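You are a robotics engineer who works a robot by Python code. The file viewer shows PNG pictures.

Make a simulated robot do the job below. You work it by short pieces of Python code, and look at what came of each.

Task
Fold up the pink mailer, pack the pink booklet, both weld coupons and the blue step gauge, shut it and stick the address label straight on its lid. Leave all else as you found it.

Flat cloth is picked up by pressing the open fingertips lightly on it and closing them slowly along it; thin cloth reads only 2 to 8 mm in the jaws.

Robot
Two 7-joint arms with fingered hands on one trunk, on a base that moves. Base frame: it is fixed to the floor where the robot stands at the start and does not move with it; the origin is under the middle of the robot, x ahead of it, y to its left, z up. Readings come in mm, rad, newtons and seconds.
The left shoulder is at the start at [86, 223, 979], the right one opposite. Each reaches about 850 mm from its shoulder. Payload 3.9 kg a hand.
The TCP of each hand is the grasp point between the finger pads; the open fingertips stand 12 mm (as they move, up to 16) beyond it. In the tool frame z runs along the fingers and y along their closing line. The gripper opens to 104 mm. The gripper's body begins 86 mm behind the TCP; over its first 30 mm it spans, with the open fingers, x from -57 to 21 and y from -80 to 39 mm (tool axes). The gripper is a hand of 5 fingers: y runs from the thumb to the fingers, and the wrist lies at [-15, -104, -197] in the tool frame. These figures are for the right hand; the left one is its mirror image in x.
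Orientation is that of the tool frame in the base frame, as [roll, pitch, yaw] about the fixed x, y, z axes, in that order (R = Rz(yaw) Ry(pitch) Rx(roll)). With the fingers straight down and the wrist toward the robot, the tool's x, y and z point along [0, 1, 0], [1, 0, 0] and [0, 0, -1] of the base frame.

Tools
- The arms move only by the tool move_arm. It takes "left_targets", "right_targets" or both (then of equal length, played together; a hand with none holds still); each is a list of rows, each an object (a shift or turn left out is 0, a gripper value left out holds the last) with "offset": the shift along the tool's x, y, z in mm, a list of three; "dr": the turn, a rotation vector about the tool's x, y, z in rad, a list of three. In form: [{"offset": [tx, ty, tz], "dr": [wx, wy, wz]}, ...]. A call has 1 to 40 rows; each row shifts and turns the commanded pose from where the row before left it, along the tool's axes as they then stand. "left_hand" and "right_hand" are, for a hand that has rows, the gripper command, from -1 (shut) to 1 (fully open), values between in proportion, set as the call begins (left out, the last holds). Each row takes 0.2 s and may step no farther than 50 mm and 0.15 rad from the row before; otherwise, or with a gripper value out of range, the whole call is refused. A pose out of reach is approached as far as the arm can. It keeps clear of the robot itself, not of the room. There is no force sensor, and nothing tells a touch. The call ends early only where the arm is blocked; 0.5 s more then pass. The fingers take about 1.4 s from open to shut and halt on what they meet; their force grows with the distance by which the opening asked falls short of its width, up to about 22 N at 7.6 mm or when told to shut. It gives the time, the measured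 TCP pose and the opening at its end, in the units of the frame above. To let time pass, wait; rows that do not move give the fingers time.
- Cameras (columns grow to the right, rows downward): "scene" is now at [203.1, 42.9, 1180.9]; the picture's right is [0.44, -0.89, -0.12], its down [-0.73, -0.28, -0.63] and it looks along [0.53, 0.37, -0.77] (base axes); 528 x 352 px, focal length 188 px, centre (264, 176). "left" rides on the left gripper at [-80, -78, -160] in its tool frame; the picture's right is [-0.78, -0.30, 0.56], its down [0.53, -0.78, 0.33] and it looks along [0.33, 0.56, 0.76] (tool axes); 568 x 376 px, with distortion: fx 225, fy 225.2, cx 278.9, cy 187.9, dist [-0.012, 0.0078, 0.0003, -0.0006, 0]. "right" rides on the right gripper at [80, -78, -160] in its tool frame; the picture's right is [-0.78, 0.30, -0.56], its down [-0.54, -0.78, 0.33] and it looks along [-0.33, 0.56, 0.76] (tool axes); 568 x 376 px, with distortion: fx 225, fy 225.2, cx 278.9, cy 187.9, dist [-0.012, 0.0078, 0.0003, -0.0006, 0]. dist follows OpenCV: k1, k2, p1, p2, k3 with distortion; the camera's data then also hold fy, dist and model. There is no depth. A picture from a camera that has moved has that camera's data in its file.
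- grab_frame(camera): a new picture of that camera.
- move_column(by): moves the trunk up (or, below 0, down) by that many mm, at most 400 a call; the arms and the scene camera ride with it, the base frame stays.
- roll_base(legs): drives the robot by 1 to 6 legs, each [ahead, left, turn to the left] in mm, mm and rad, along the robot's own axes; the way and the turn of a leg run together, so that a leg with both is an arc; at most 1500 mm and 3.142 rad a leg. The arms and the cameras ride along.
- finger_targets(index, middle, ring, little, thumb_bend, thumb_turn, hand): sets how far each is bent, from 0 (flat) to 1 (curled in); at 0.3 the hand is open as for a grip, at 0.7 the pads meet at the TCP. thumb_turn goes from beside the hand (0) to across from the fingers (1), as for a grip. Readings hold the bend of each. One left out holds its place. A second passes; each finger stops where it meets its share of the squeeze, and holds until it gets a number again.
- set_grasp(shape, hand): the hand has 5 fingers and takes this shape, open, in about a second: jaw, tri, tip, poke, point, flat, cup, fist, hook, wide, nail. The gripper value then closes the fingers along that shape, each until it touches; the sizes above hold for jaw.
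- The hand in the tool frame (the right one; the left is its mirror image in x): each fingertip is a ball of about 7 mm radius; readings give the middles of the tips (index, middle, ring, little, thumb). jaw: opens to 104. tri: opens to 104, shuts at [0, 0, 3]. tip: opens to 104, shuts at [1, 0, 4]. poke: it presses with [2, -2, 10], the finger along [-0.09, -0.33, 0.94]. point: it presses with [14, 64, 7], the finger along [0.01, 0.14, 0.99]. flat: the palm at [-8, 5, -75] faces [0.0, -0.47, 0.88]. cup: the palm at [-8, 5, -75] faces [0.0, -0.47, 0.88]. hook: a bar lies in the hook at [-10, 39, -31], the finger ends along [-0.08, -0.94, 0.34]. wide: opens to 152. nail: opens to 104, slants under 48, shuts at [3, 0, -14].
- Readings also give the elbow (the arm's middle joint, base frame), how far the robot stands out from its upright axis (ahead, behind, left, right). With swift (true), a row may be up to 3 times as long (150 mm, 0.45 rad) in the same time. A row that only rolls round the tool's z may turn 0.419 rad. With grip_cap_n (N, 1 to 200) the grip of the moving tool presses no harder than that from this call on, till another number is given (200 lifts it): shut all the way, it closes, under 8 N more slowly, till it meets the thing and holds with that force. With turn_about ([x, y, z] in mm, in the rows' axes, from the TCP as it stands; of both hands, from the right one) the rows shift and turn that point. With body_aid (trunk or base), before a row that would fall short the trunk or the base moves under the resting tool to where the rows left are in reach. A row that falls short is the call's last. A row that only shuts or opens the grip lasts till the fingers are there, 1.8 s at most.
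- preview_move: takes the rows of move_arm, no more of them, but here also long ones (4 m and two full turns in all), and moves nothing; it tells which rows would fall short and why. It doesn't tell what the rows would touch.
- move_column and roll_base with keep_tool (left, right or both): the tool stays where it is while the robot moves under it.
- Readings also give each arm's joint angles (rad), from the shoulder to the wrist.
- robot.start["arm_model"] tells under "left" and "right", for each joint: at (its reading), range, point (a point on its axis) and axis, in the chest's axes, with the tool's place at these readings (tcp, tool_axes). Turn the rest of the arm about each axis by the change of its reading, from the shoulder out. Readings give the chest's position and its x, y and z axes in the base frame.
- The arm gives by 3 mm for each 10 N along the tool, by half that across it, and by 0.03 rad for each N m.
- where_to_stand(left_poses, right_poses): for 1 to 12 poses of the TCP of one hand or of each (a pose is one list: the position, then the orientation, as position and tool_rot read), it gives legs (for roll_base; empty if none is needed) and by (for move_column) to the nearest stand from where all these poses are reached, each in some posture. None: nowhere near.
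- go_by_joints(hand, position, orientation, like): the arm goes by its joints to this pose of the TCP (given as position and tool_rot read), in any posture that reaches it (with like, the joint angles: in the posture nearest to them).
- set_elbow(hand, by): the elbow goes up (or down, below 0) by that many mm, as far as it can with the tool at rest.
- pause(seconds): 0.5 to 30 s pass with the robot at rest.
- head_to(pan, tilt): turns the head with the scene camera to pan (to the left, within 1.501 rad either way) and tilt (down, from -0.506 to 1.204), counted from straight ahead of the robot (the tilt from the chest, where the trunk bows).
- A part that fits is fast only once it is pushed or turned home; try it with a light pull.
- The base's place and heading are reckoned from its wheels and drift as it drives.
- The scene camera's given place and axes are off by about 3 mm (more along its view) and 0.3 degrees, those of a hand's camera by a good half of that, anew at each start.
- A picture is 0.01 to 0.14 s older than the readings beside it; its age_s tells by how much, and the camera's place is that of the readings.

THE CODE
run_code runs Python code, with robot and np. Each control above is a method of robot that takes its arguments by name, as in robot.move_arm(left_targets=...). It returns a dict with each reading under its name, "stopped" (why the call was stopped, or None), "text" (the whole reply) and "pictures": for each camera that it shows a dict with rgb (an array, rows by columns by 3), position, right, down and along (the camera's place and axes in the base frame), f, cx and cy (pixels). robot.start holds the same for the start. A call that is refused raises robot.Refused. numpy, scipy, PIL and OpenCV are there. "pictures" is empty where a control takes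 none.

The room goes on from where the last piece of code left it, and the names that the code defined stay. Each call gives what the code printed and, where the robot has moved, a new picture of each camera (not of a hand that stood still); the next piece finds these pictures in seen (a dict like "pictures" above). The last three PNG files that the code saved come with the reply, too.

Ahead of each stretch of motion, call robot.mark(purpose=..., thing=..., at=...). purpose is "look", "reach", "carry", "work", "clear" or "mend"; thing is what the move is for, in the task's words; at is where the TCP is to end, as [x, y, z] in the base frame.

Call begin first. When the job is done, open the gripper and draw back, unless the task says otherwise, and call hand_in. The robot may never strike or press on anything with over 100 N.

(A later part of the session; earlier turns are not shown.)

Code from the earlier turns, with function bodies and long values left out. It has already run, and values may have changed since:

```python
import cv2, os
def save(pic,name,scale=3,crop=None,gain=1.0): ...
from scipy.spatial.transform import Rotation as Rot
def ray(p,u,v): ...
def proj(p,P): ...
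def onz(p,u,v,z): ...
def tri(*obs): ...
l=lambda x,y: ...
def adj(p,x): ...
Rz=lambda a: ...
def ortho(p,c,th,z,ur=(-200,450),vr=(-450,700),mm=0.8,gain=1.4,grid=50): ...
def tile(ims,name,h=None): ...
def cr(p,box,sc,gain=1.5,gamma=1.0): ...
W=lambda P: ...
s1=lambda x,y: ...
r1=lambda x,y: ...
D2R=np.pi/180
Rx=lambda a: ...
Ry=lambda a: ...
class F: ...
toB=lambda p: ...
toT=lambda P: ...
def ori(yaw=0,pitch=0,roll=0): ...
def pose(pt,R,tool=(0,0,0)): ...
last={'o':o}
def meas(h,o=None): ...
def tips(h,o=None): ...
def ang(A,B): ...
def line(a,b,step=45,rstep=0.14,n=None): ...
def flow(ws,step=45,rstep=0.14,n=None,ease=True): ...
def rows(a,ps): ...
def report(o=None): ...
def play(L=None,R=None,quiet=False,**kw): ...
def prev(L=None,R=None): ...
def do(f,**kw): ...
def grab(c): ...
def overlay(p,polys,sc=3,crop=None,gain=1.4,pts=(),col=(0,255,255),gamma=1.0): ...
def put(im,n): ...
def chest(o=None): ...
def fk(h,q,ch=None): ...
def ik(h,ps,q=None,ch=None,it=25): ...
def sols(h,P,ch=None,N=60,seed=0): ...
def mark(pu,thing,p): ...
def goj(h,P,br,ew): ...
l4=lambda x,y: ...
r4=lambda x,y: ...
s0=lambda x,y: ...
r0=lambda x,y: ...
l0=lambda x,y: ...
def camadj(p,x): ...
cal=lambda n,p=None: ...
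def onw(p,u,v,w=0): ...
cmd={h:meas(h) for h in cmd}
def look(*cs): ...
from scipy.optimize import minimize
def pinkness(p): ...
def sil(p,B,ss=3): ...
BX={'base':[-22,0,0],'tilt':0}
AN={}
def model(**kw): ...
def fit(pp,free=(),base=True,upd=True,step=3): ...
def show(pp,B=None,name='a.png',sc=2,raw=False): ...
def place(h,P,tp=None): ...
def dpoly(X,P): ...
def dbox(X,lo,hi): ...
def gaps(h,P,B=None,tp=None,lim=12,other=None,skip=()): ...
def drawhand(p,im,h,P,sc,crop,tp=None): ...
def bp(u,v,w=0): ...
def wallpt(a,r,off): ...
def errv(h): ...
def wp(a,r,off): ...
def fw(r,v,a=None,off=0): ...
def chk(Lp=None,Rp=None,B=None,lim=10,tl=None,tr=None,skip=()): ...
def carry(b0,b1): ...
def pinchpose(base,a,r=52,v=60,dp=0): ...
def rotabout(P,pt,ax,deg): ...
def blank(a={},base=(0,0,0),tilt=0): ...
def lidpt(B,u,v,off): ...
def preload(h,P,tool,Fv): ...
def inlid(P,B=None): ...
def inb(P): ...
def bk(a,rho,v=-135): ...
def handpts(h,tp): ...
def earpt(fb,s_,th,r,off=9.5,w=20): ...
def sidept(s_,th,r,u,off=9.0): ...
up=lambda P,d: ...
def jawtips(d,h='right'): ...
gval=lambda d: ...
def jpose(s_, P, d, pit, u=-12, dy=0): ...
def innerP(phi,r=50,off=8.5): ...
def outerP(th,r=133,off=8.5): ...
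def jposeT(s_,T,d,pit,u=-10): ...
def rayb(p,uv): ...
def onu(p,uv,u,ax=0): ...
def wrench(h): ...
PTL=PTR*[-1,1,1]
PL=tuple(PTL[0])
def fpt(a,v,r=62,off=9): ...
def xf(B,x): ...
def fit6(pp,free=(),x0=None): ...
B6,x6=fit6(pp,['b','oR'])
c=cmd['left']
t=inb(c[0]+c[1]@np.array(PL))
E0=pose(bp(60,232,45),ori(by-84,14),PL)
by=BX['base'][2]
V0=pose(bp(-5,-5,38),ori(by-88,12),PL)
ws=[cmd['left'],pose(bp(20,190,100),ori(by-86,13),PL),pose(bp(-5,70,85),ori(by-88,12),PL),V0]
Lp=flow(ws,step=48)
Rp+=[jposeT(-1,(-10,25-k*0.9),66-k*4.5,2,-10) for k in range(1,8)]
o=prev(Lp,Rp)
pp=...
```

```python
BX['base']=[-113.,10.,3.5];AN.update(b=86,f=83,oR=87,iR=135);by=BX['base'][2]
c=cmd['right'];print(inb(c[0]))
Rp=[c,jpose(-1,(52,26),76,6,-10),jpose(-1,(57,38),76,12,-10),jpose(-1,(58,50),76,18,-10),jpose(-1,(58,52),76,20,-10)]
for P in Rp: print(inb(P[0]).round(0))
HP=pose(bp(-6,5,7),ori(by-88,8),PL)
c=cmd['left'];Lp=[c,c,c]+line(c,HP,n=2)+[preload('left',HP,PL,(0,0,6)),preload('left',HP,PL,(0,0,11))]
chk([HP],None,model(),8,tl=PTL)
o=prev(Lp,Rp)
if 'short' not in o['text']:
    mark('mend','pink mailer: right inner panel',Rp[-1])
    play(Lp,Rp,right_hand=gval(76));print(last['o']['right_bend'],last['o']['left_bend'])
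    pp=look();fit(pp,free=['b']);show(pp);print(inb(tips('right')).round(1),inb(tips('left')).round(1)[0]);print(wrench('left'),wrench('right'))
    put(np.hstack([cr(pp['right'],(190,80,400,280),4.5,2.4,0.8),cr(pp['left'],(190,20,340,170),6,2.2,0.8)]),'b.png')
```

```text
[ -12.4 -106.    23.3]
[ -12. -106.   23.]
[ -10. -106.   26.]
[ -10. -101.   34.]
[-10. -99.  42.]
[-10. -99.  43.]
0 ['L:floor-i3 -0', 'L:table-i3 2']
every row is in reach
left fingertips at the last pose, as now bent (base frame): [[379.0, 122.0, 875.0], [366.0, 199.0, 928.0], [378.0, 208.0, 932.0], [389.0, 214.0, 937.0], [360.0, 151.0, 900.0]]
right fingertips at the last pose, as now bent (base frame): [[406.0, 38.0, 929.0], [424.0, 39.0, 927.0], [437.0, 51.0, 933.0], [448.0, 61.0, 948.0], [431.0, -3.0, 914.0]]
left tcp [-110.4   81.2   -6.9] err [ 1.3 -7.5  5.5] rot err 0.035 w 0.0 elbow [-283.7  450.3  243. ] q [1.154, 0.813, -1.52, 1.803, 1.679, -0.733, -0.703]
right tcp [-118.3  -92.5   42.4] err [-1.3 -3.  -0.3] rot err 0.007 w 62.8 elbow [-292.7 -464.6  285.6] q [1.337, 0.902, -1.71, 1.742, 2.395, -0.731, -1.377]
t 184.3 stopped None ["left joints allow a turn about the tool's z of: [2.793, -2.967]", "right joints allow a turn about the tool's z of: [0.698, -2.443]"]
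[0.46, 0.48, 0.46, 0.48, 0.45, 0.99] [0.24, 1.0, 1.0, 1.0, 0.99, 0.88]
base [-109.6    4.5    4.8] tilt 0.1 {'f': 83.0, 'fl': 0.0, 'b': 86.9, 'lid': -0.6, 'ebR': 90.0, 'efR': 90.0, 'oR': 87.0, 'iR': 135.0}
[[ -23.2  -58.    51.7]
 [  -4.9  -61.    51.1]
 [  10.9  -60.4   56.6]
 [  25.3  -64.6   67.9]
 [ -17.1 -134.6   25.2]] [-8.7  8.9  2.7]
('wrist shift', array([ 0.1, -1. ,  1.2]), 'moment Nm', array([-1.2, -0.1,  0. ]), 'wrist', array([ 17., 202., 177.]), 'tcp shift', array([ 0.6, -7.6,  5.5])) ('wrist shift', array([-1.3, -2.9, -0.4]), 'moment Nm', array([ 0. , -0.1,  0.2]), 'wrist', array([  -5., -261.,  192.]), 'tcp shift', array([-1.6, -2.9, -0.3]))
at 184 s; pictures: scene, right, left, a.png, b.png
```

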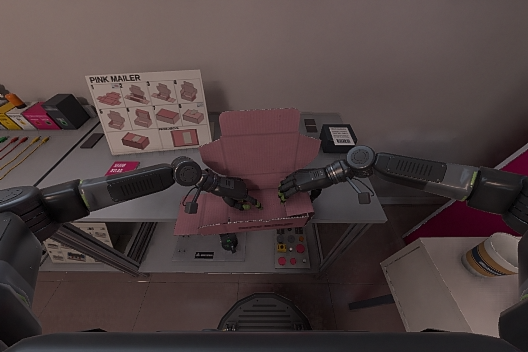

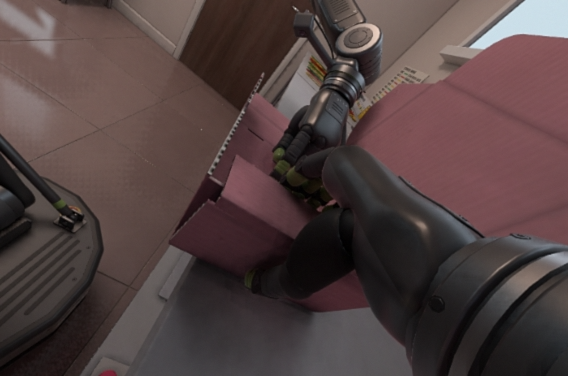

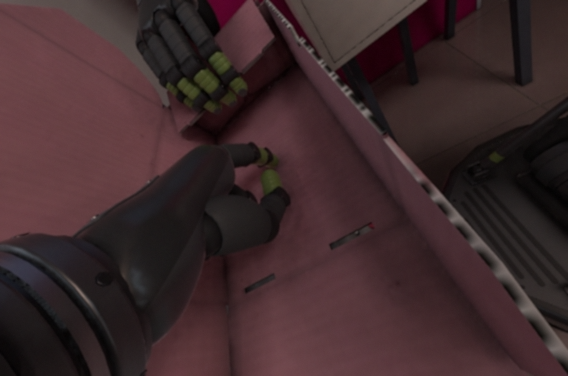

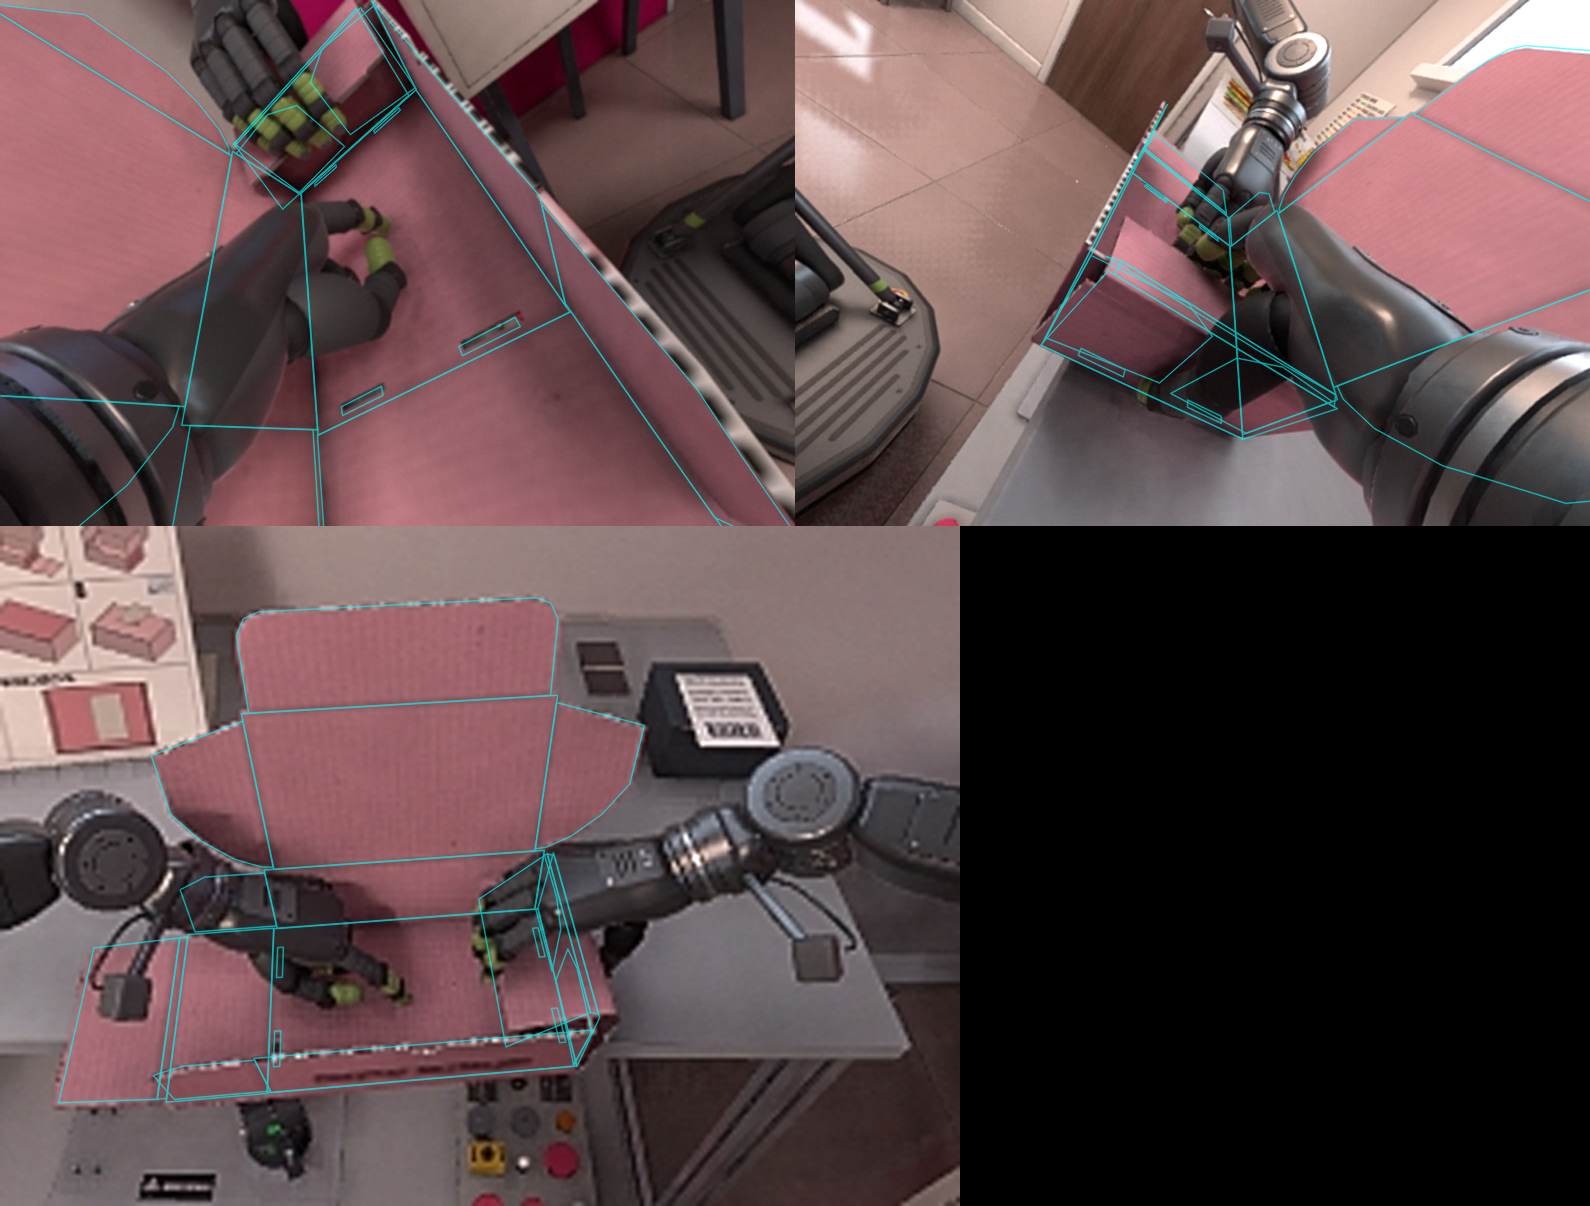

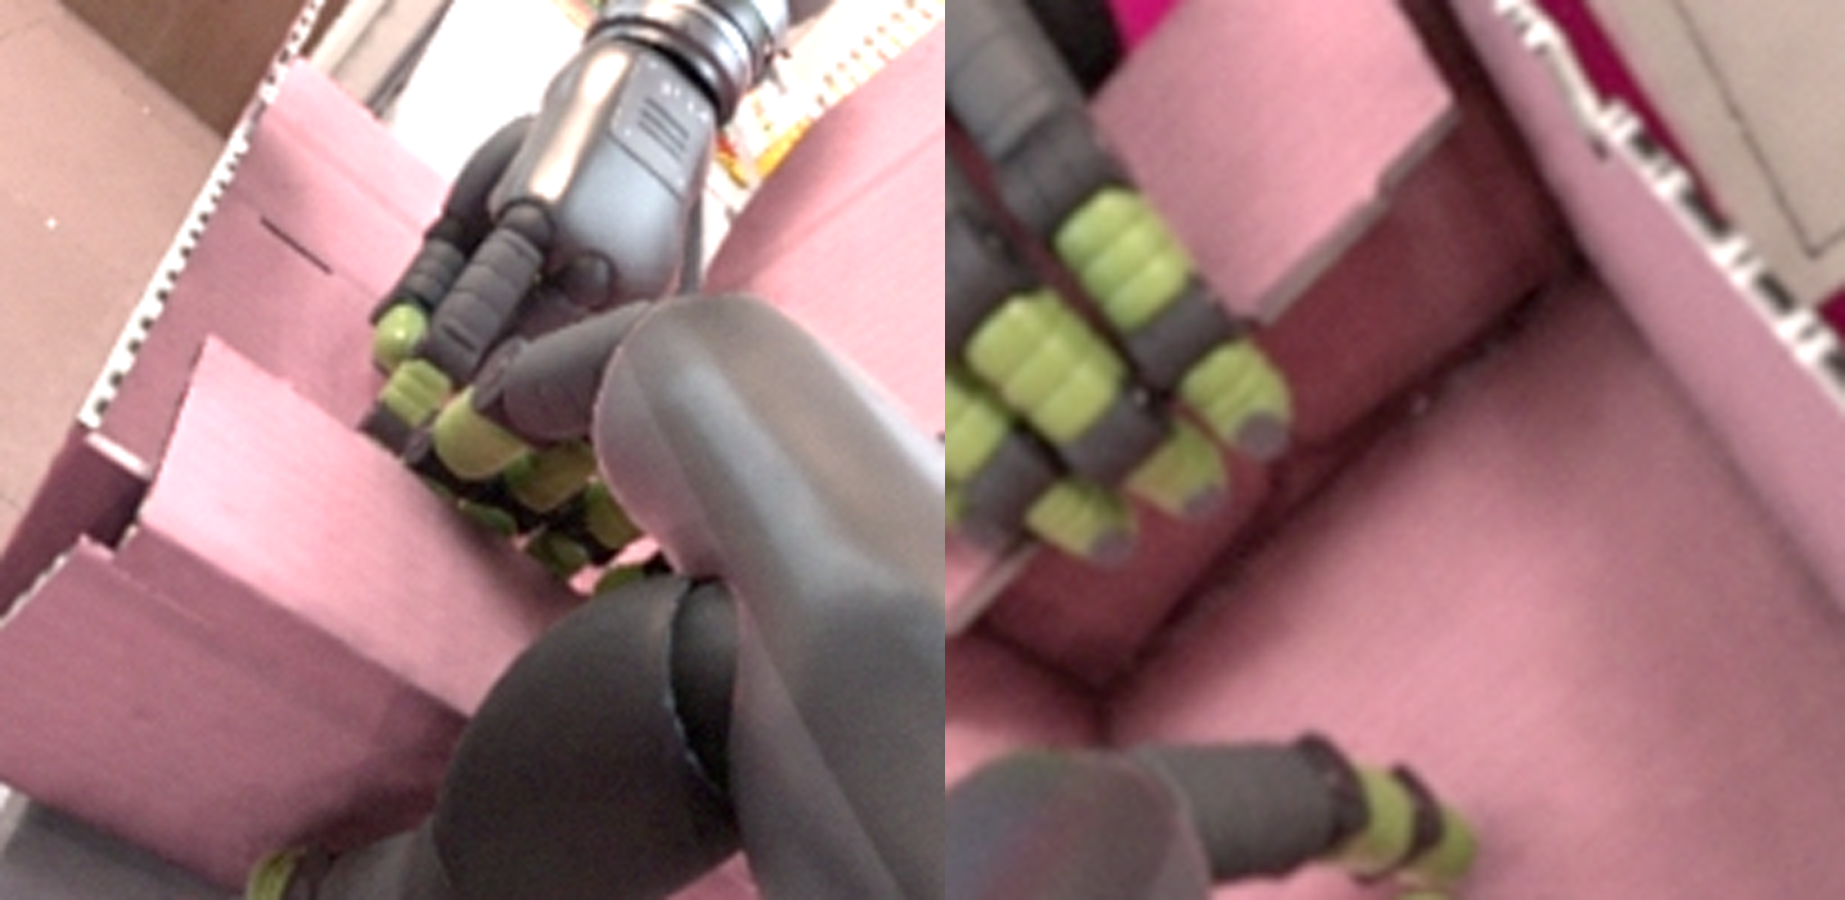

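```python
AN.update(f=81,oR=78,iR=118);UJ=-12
Ra=[jpose(-1,(68,60),96,20,UJ),jpose(-1,(68,84),96,22,UJ),jpose(-1,(60,101),96,25,UJ)]
Rb=[jpose(-1,(50,101),80,27,UJ),jpose(-1,(44,94),64,28,UJ),jpose(-1,(46,84),62,26,UJ),jpose(-1,(48,73),62,20,UJ),jpose(-1,(49,63),62,14,UJ),jpose(-1,(49,55),62,9,UJ)]
o=prev(None,Ra+Rb)
if 'short' not in o['text']:
    mark('mend','pink mailer: right inner panel',Rb[-1])
    play(None,Ra,right_hand=gval(96),quiet=True);p1=look('left');print(inb(tips('right')).round(0)[[1,4]])
    play(None,Rb,right_hand=gval(62));print(last['o']['right_bend'])
    AN.update(oR=86,iR=130);pp=look();fit(pp,free=['b']);show(pp);print(inb(tips('right')).round(1),inb(tips('left')).round(1)[0]);print(wrench('right'))
    put(np.hstack([cr(pp['right'],(190,80,400,280),3.6,2.4,0.8),cr(pp['left'],(190,20,310,164),5,2.2,0.8),cr(p1['left'],(160,0,280,144),5,2.2,0.8)]),'b.png')
```

```text
every row is in reach
right fingertips at the last pose, as now bent (base frame): [[407.0, 42.0, 937.0], [423.0, 47.0, 937.0], [437.0, 57.0, 941.0], [450.0, 61.0, 954.0], [447.0, -28.0, 925.0]]
[[  -1.  -60.  100.]
 [ -11. -151.   59.]]
left tcp [-111.4   80.2   -2.9] err [ 0.3 -8.4  9.5] rot err 0.048 w 0.1 elbow [-276.5  452.5  241.9] q [1.161, 0.819, -1.513, 1.812, 1.686, -0.733, -0.696]
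right tcp [-115.1  -98.7   52.8] err [-2.1 -0.3 -1.3] rot err 0.007 w 29.7 elbow [-279.4 -455.2  306.2] q [1.475, 0.862, -1.758, 1.778, 2.168, -0.803, -1.101]
t 187.9 stopped None ["right joints allow a turn about the tool's z of: [0.349, -2.618]"]
[0.6, 0.6, 0.62, 0.65, 0.55, 1.0]
base [-109.7    6.2    5.3] tilt 0.1 {'f': 81.0, 'fl': 0.0, 'b': 86.4, 'lid': -0.6, 'ebR': 90.0, 'efR': 90.0, 'oR': 86.0, 'iR': 130.0}
[[ -21.9  -84.2   52. ]
 [  -3.7  -83.6   52.7]
 [  13.2  -85.7   56.1]
 [  27.4  -89.9   67.5]
 [ -15.4 -129.7   46.7]] [-7.9 12.   3.3]
('wrist shift', array([-1.3, -0.8, -1.9]), 'moment Nm', array([0.1, 0. , 0.2]), 'wrist', array([  -0., -238.,  231.]), 'tcp shift', array([-2.1, -0.1, -1.3]))
at 188 s; pictures: scene, right, left, a.png, b.png
```

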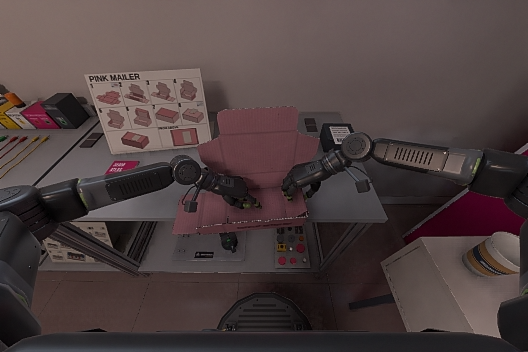

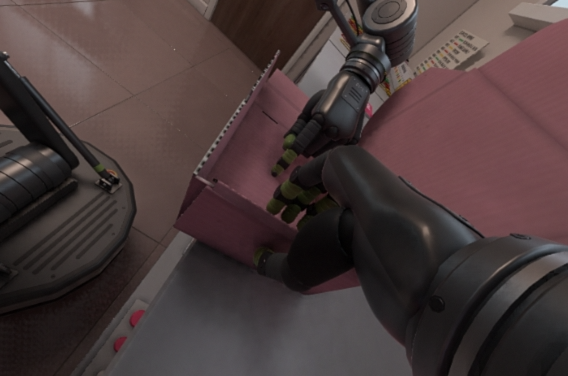

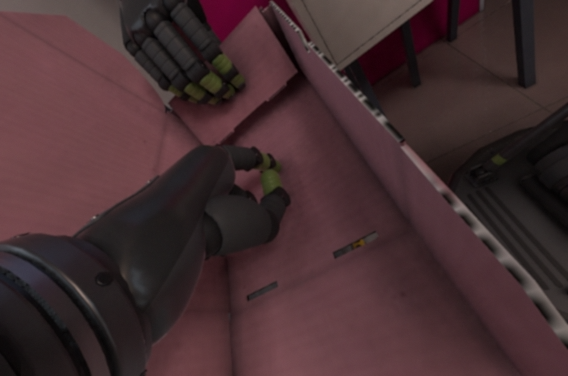

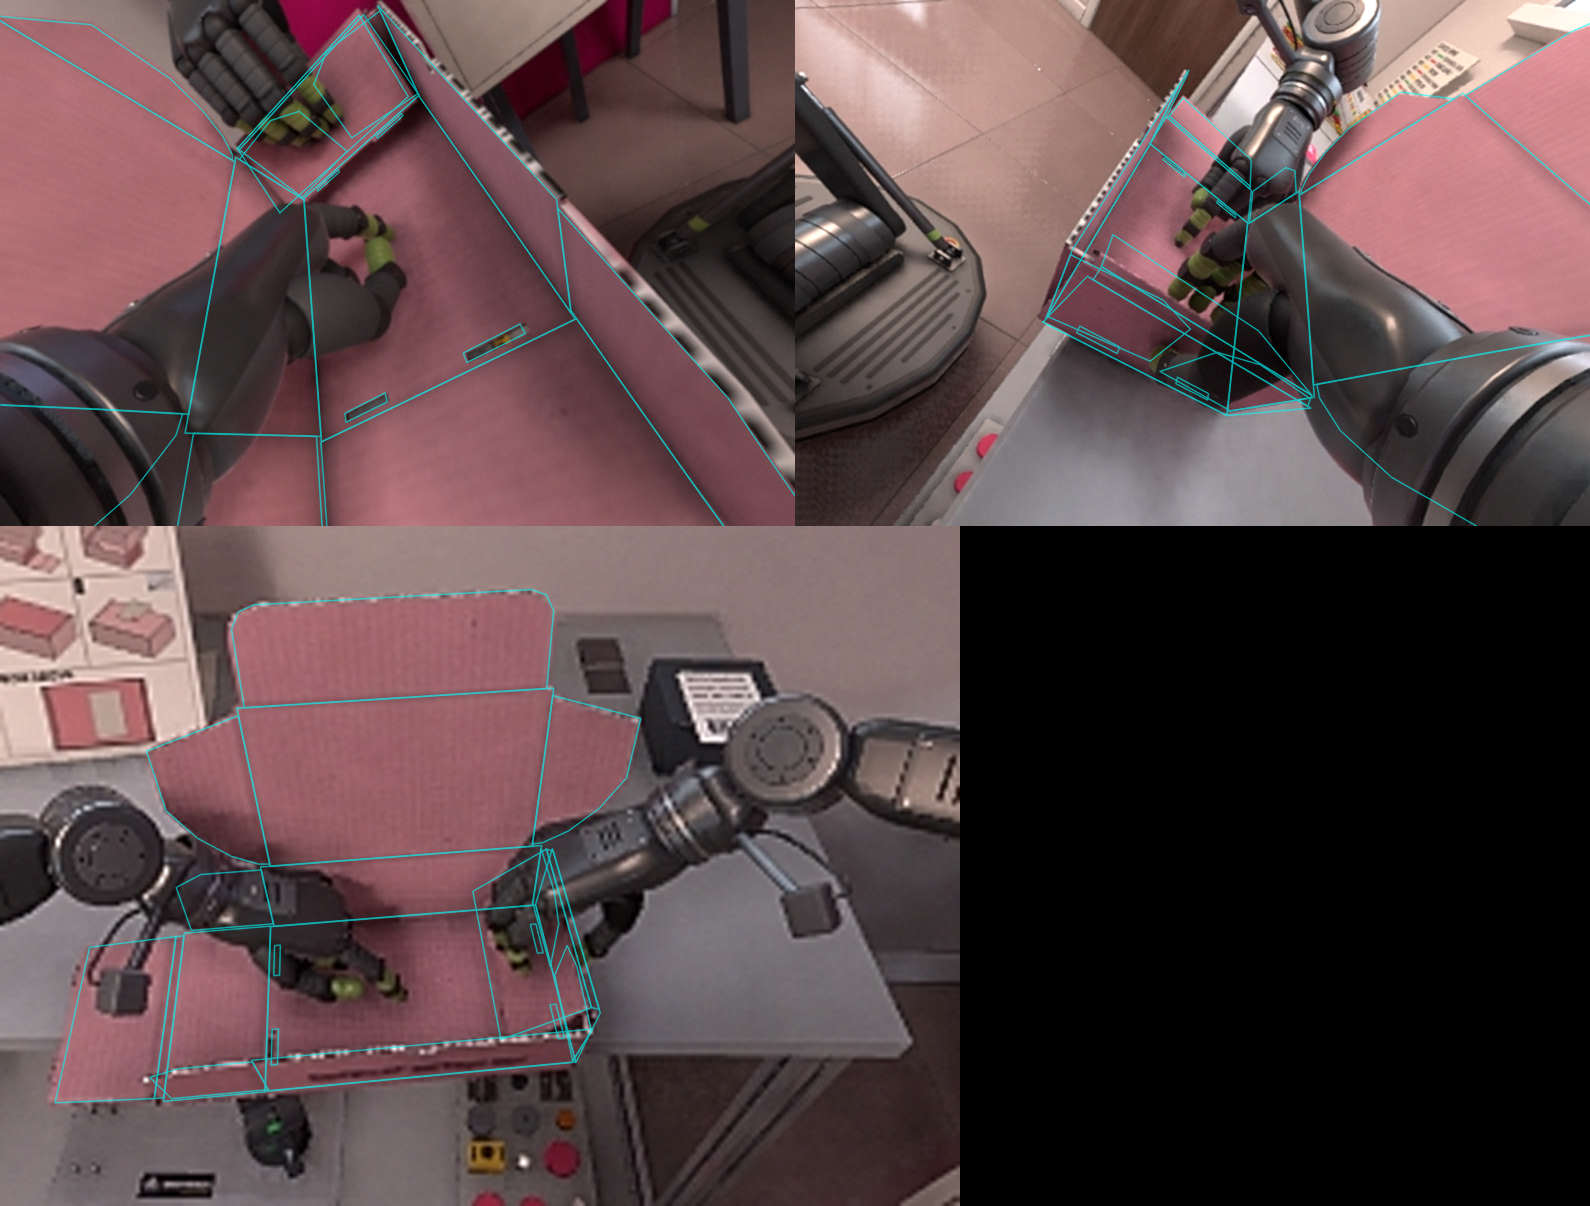

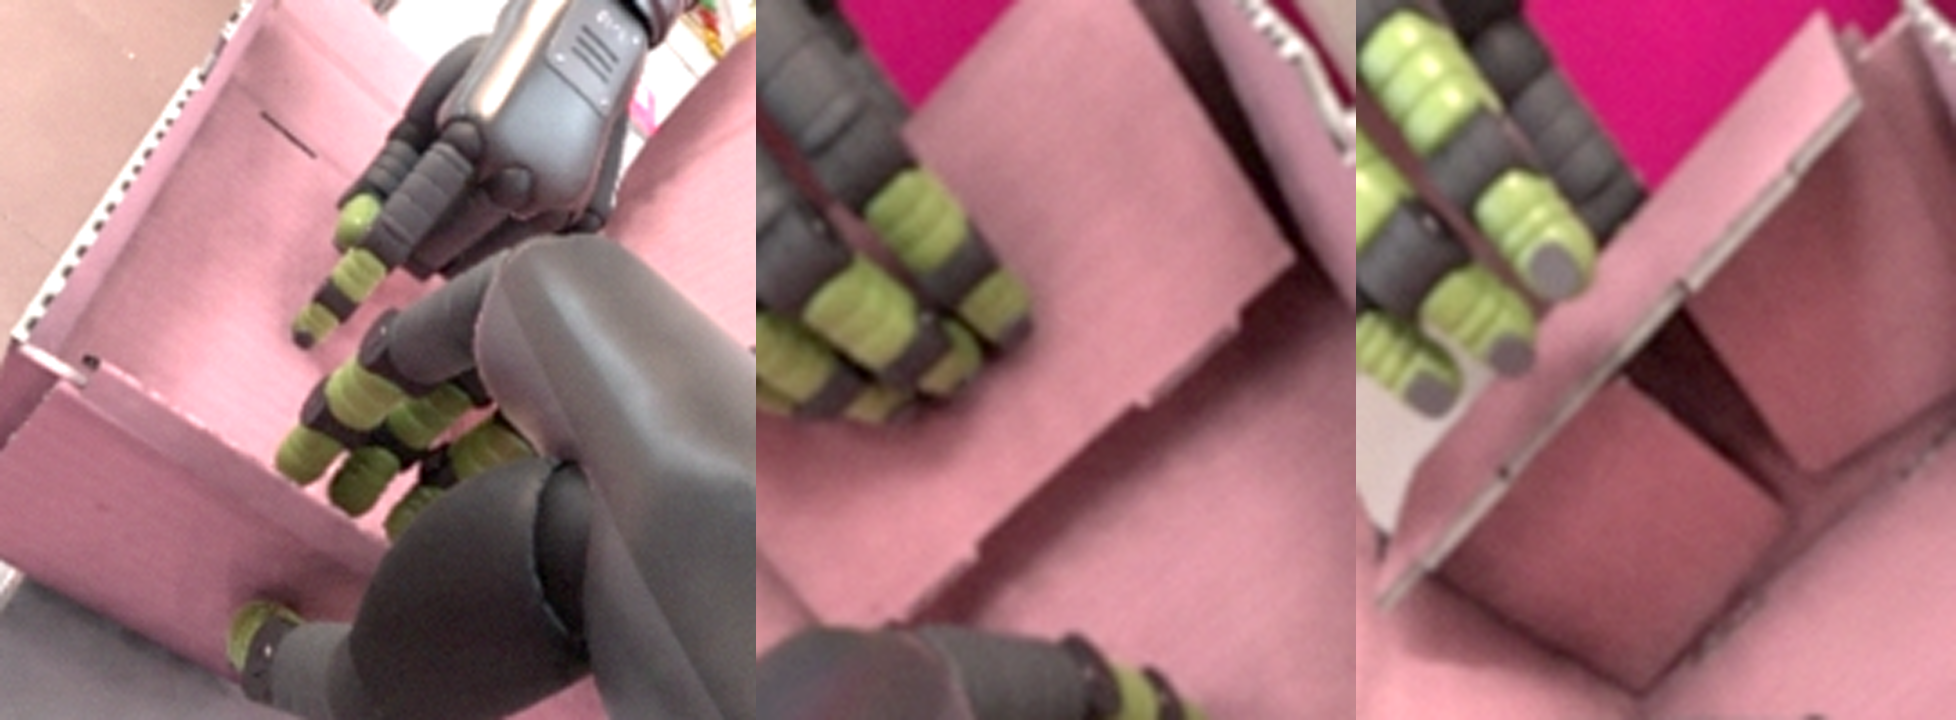

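```python
Rc=[jposeT(-1,(-10,42),44,6,UJ),jposeT(-1,(-10,37),40,3,UJ),jposeT(-1,(-9.5,33),35,0,UJ),jposeT(-1,(-9.5,30),30,-2,UJ),jposeT(-1,(-9,28),26,-4,UJ),jposeT(-1,(-9,26),24,-5,UJ),jposeT(-1,(-9,24),24,-5,UJ)]
chk(None,Rc[-1:],model(oR=90,iR=180),6,tr=jawtips(24))
o=prev(None,Rc)
if 'short' not in o['text']:
    mark('work','pink mailer: right inner panel',Rc[-1])
    play(None,Rc,right_hand=-1,grip_cap_n=20,quiet=True)
    for i in range(4):
        print(last['o']['right_width'],last['o']['right_bend'],inb(tips('right')).round(0)[[0,1,4]].tolist())
        T_=tips('right')
        if np.linalg.norm(T_[0]-T_[4])<25: break
        do('pause',seconds=0.7)
    report();AN.update(oR=90,iR=180);pp=look();fit(pp,free=['b']);show(pp);print(inb(tips('right')).round(1));print(wrench('right'))
    put(np.hstack([cr(pp['right'],(170,100,350,280),5,2.4,0.8),cr(pp['left'],(170,0,320,150),6,2.2,0.8)]),'b.png')
```

```text
0 ['R:efR-i3 4', 'R:ebR-r3 6', 'R:oR-t2 2', 'R:iR-m3 0']
every row is in reach
right fingertips at the last pose, as now bent (base frame): [[421.0, 14.0, 902.0], [436.0, 21.0, 902.0], [452.0, 28.0, 907.0], [465.0, 34.0, 919.0], [447.0, -24.0, 908.0]]
26.4 [0.63, 0.61, 0.63, 0.66, 0.59, 1.0] [[-19.0, -90.0, 39.0], [-1.0, -89.0, 39.0], [-14.0, -127.0, 43.0]]
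25.3 [0.63, 0.61, 0.64, 0.66, 0.6, 1.0] [[-18.0, -91.0, 39.0], [-0.0, -89.0, 39.0], [-14.0, -126.0, 42.0]]
25.0 [0.63, 0.61, 0.64, 0.66, 0.6, 1.0] [[-19.0, -91.0, 40.0], [-0.0, -89.0, 39.0], [-14.0, -126.0, 42.0]]
25.0 [0.63, 0.61, 0.64, 0.66, 0.6, 1.0] [[-19.0, -91.0, 40.0], [-0.0, -89.0, 39.0], [-14.0, -126.0, 42.0]]
left tcp [-111.6   82.8   -2.4] err [ 0.1 -5.9 10. ] rot err 0.041 w 96.2 elbow [-282.2  452.   239.2] q [1.162, 0.812, -1.517, 1.803, 1.681, -0.74, -0.691]
right tcp [-112.  -102.2   43.3] err [-1.2  8.9 16.4] rot err 0.033 w 25.0 elbow [-256.9 -431.2  334.4] q [1.6, 0.763, -1.888, 1.792, 1.967, -0.824, -0.876]
t 192.6 stopped None []
base [-109.8    7.7    5. ] tilt 0.1 {'f': 81.0, 'fl': 0.0, 'b': 86.6, 'lid': -0.6, 'ebR': 90.0, 'efR': 90.0, 'oR': 90.0, 'iR': 180.0}
[[ -18.9  -92.6   39.6]
 [  -0.1  -90.5   39.1]
 [  15.   -93.5   42.9]
 [  29.4  -93.5   54.9]
 [ -13.1 -127.8   42.4]]
('wrist shift', array([-2.6,  3. , 13.9]), 'moment Nm', array([ 1. , -0.5,  0.2]), 'wrist', array([   1., -202.,  246.]), 'tcp shift', array([-0.4,  9. , 16.4]))
at 193 s; pictures: scene, right, left, a.png, b.png
```

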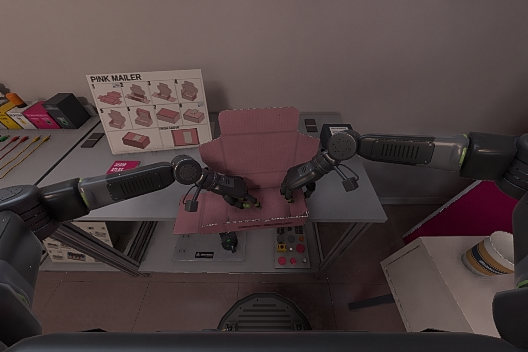

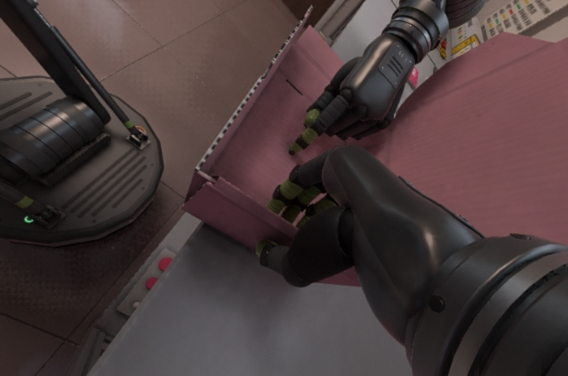

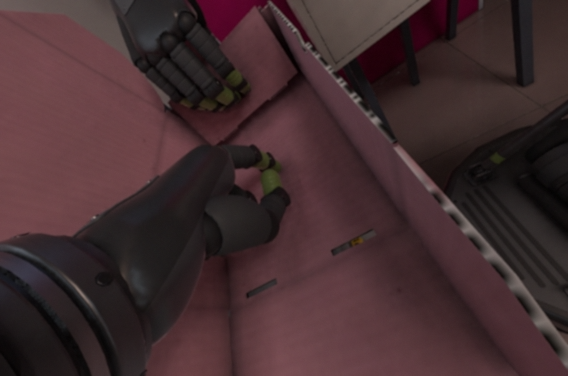

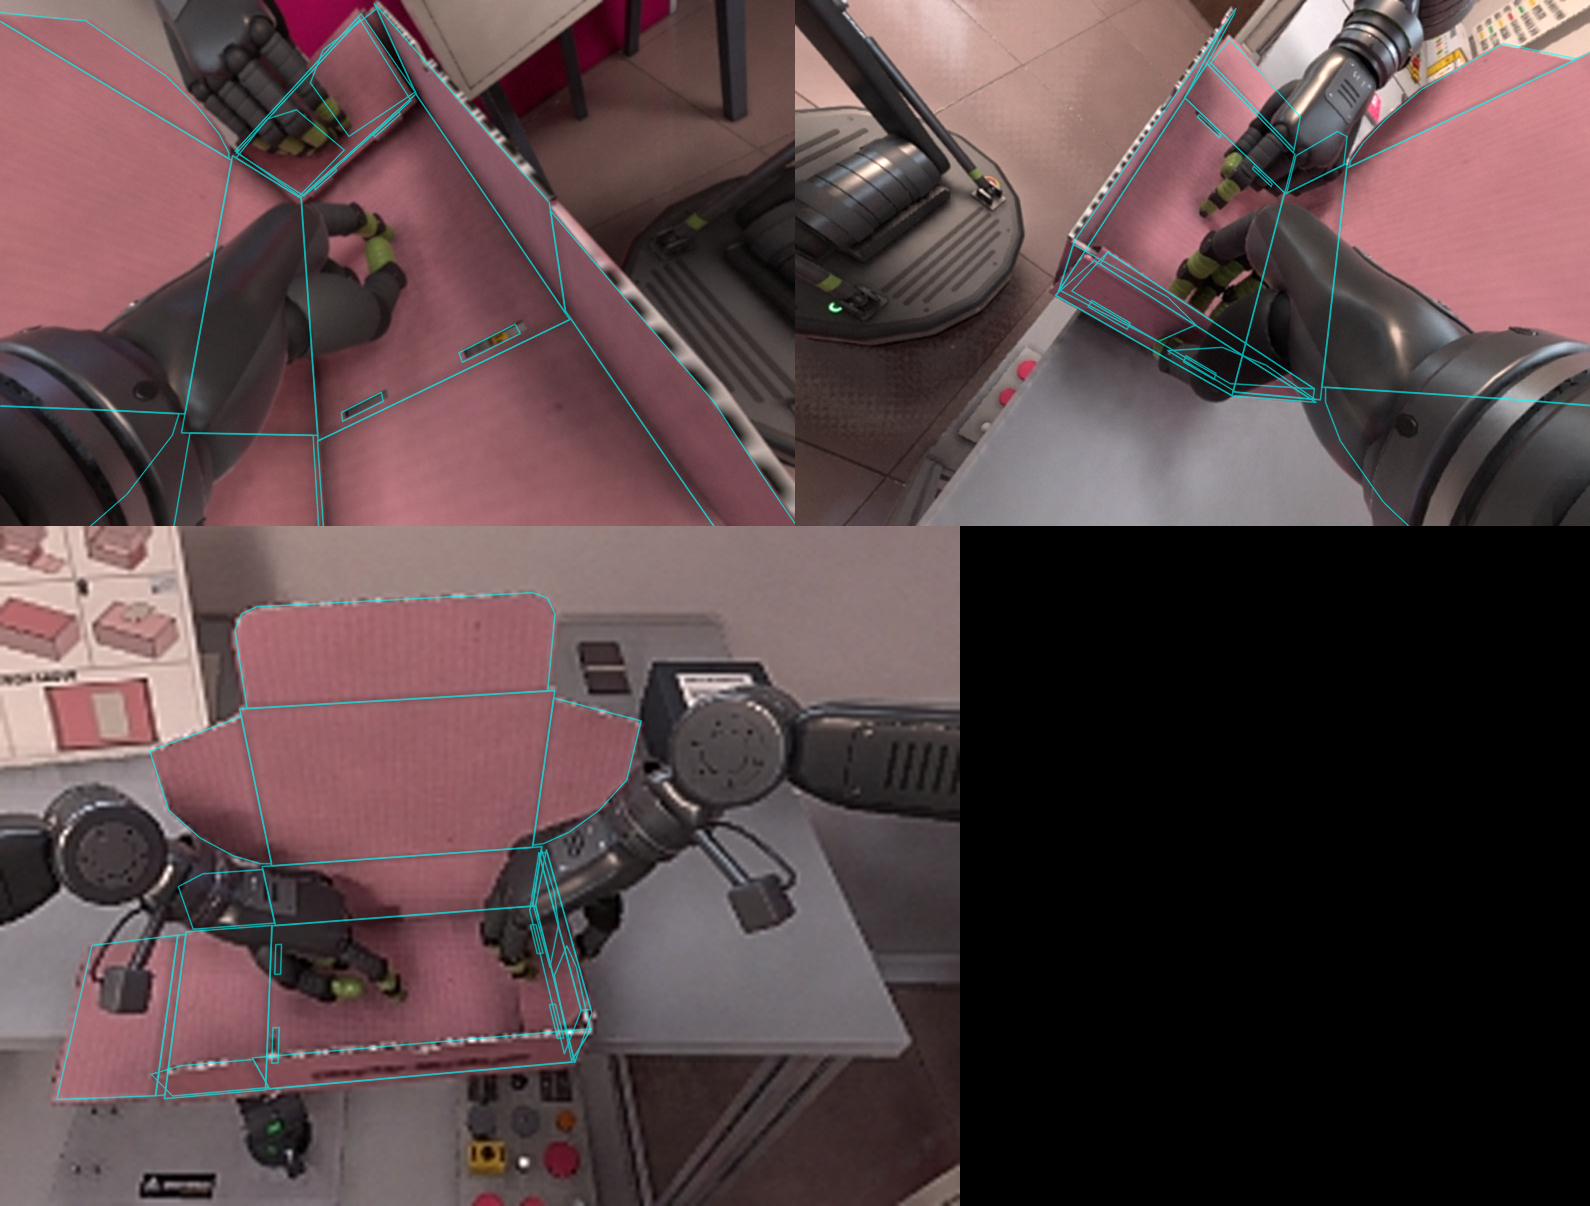

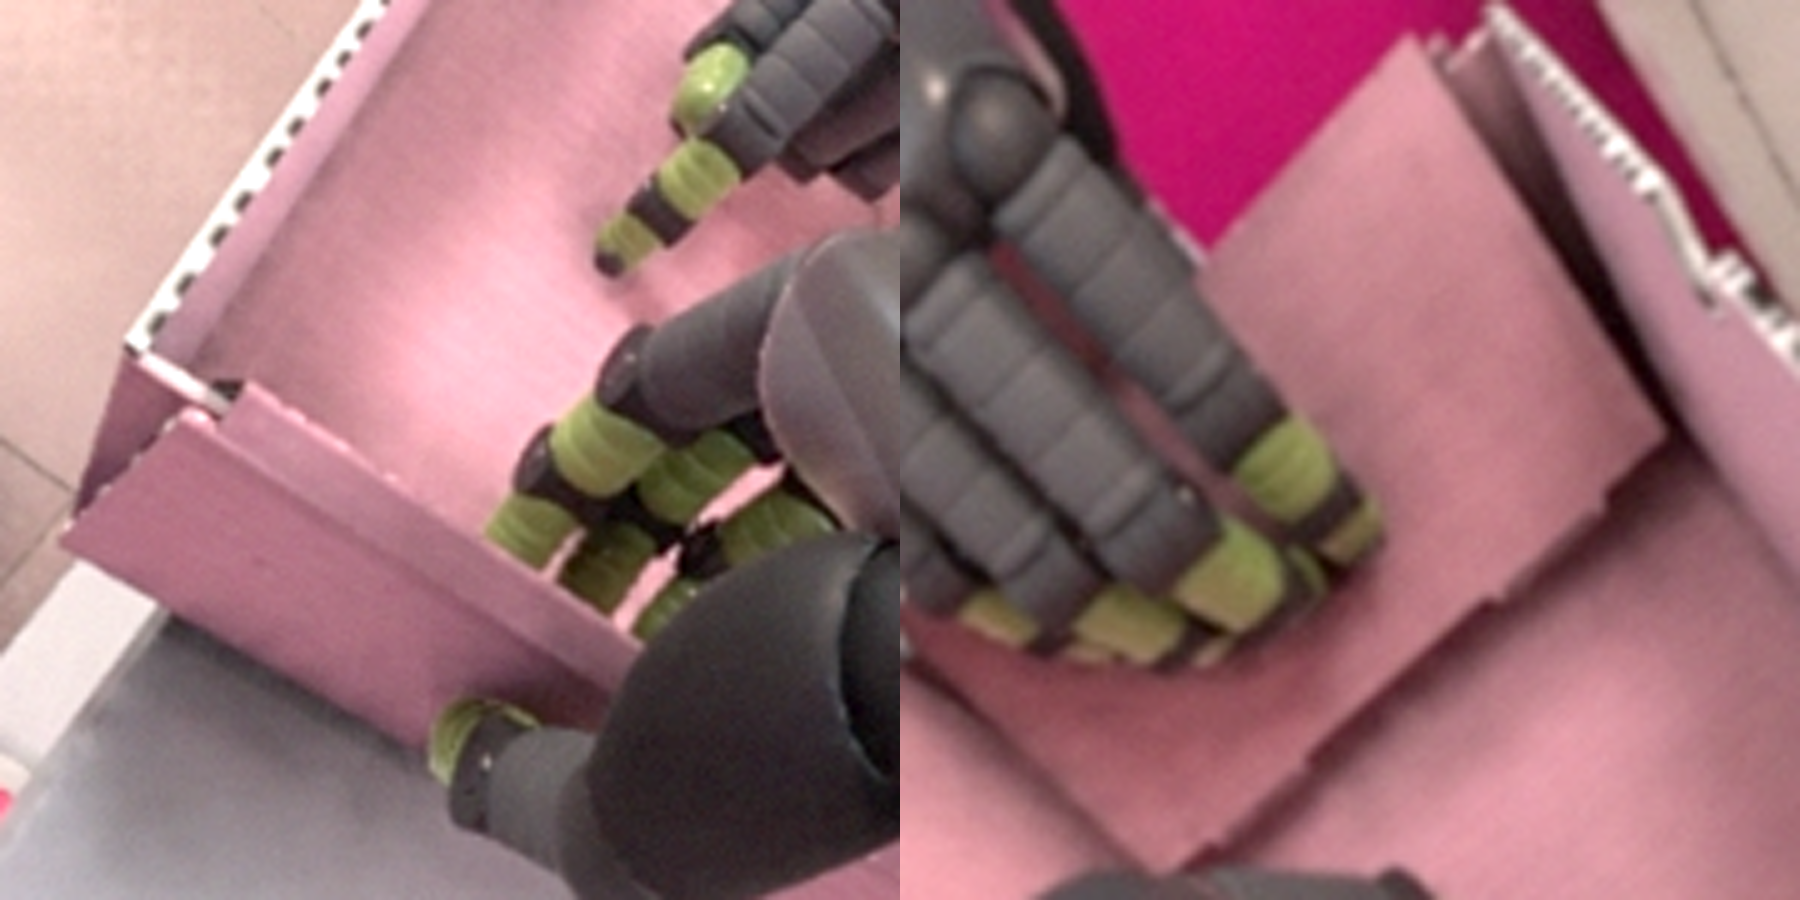

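```python
z=lambda x,y:(170+(x-900)/6,y/6)
p=pp['left']
for n,xy,u in[('front corner',(1665,437),-71),('tabF a',(1603,512),-56),('tabF b',(1503,602),-27),('tabB a',(1310,768),27),('tabB b',(1215,848),56),('top front',(1413,35),-75),('outer top',(1440,38),-78)]:
    c,d=rayb(p,z(*xy));print(n,'on u',onu(p,z(*xy),u).round(1),' on floor',onu(p,z(*xy),0,2).round(1),' w=76',onu(p,z(*xy),76,2).round(1))
T_=inb(tips('right'));print(T_)
put(np.hstack([cr(pp['left'],(210,55,310,155),9,2.6,0.7),cr(pp['scene'],(265,180,315,230),18,2.0,0.8)]),'b.png')
```

```text
front corner on u [ -71.  -330.9 -118.1]  on floor [ -74.2 -108.3    0. ]  w=76 [-76.3  34.9  76. ]
tabF a on u [-56.  -98.8   1.7]  on floor [ -55.7 -101.9    0. ]  w=76 [-67.3  38.   76. ]
tabF b on u [ -27.  -106.3   -2.7]  on floor [ -27.9 -101.3    0. ]  w=76 [-53.8  38.4  76. ]
tabB a on u [ 27.  -93.1   5.1]  on floor [  30.8 -102.5    0. ]  w=76 [-25.3  37.7  76. ]
tabB b on u [ 56.  -90.6   7.2]  on floor [  62.9 -103.9    0. ]  w=76 [-9.7 37.1 76. ]
top front on u [ -75.  6131.7 1535.1]  on floor [ -78.5 -464.6    0. ]  w=76 [ -78.4 -138.    76. ]
outer top on u [-78.  186.6 151.7]  on floor [ -85.4 -434.9    0. ]  w=76 [ -81.7 -123.6   76. ]
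[[ -18.9  -92.6   39.6]
 [  -0.1  -90.5   39.1]
 [  15.   -93.5   42.9]
 [  29.4  -93.5   54.9]
 [ -13.1 -127.8   42.4]]
at 193 s; pictures: b.png
```

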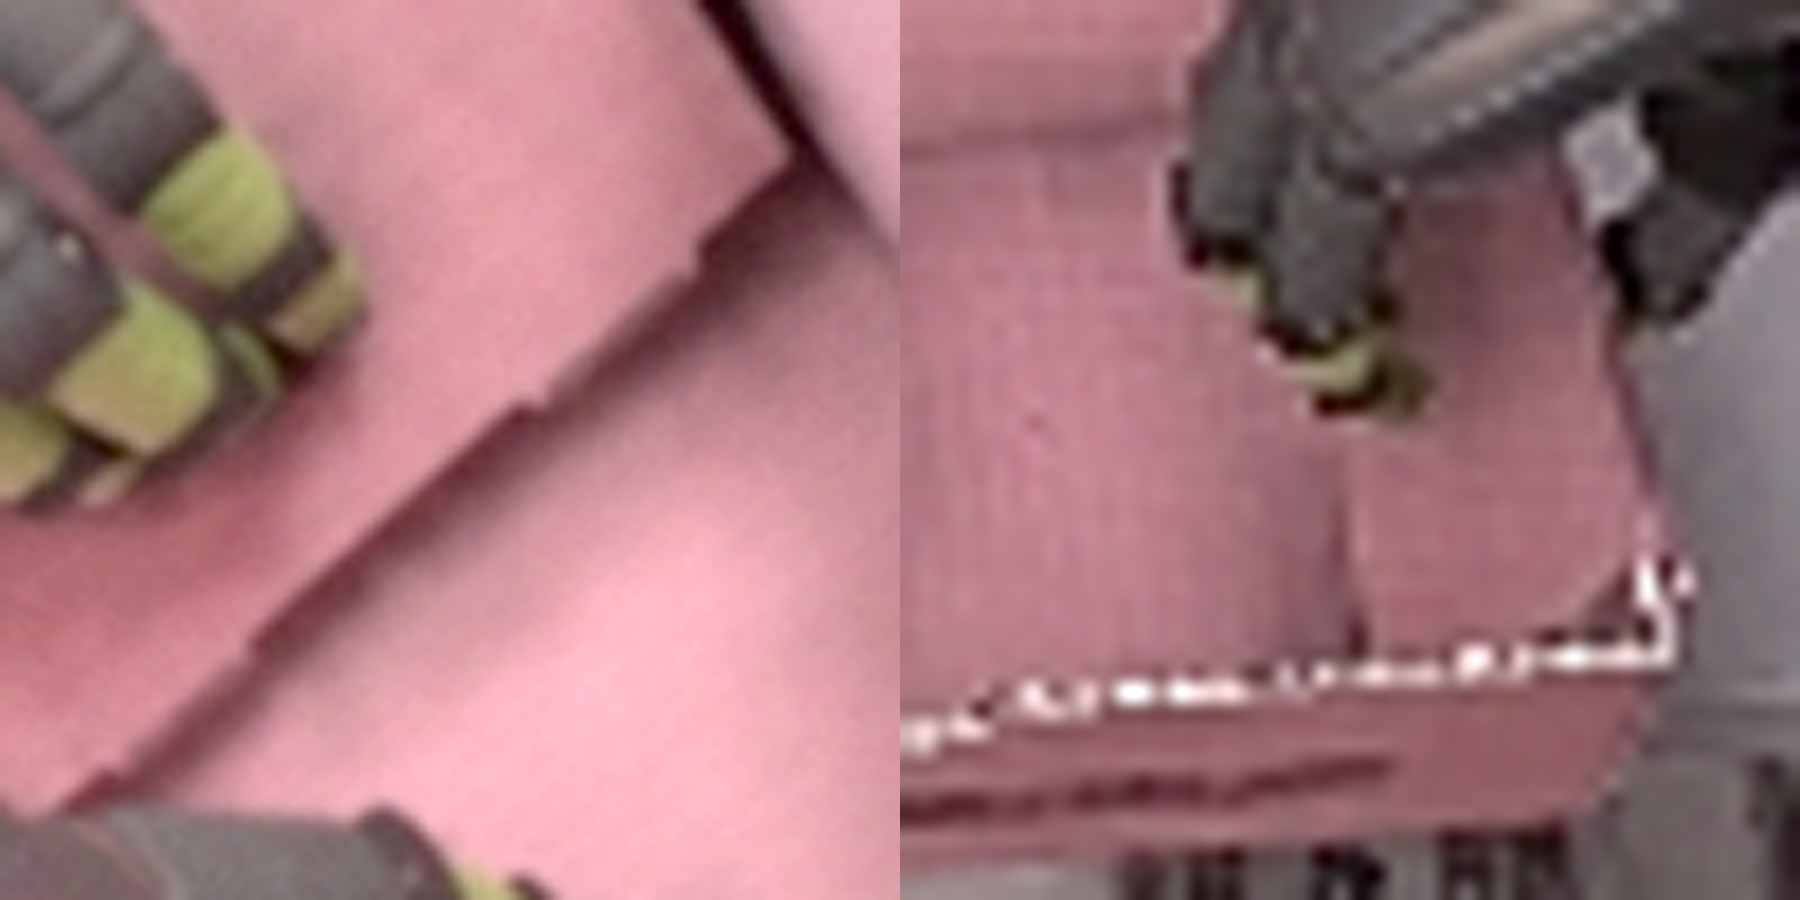

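```python
by=BX['base'][2];AN.update(f=84,iR=158)
OP=ori(-62,-18,0)
G1=pose(bp(-48,-118,104),OP,PL)
U1=pose(bp(-8,10,22),HP[1],PL)
Lp=line(cmd['left'],U1,n=2)+flow([U1,pose(bp(-14,5,75),ori(by-84,2),PL),pose(bp(-45,-55,118),ori(-68,-12),PL),G1],step=42)
chk(Lp[2:],None,model(),14,tl=PTL)
c=cmd['right'];Rp=[c,(c[0]+[0,2,3],c[1]),(c[0]+[0,4,5],c[1])]
o=prev(Lp+[pose(bp(-48,-118,80),OP,PL)],Rp)
if 'short' not in o['text']:
    mark('reach','pink mailer: top fold of the right side wall',G1)
    play(Lp,Rp,grip_cap_n=7);print(last['o']['right_bend'])
    pp=look();fit(pp,free=['b']);show(pp);print(inb(tips('right')).round(1),inb(tips('left')).round(1)[0]);print(wrench('right'))
    put(np.hstack([cr(pp['right'],(170,100,350,280),5,2.4,0.8),cr(pp['left'],(190,90,370,270),5,2.2,0.8)]),'b.png')
```

```text
4 ['L:hand-i3 9']
5 ['L:hand-m1 -2']
6 ['L:hand-m1 -12']
every row is in reach
left fingertips at the last pose, as now bent (base frame): [[401.0, -19.0, 963.0], [381.0, 31.0, 1040.0], [389.0, 42.0, 1044.0], [399.0, 51.0, 1049.0], [383.0, -7.0, 998.0]]
right fingertips at the last pose, as now bent (base frame): [[420.0, 15.0, 909.0], [435.0, 24.0, 909.0], [451.0, 29.0, 912.0], [464.0, 36.0, 924.0], [441.0, -14.0, 913.0]]
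left tcp [-160.7  -59.2  124. ] err [ 2.8 -3.3  0.9] rot err 0.004 w 96.2 elbow [-179.7  286.4  344. ] q [1.621, 0.244, -1.58, 1.843, 1.429, -1.274, 0.548]
right tcp [-111.2 -103.8   38.9] err [-0.4  3.3  7. ] rot err 0.020 w 25.6 elbow [-249.4 -429.4  335.4] q [1.611, 0.757, -1.895, 1.799, 1.953, -0.831, -0.852]
t 195.5 stopped None ["left joints allow a turn about the tool's z of: [2.094, -2.094]", "right joints allow a turn about the tool's z of: [0.349, -2.094]"]
[0.63, 0.62, 0.64, 0.66, 0.59, 1.0]
base [-111.8    4.9    4.6] tilt 0.1 {'f': 84.0, 'fl': 0.0, 'b': 86.3, 'lid': -0.6, 'ebR': 90.0, 'efR': 90.0, 'oR': 90.0, 'iR': 158.0}
[[ -13.8  -91.5   34.8]
 [   3.1  -90.7   34.8]
 [  18.6  -92.4   38.2]
 [  33.   -92.3   50.2]
 [  -9.1 -129.7   37.5]] [ -43.4 -119.8  104.2]
('wrist shift', array([-2. , -0.1,  5.7]), 'moment Nm', array([ 0.6, -0.4,  0.1]), 'wrist', array([   6., -198.,  243.]), 'tcp shift', array([-0.1,  3.3,  7. ]))
at 196 s; pictures: scene, right, left, a.png, b.png
```

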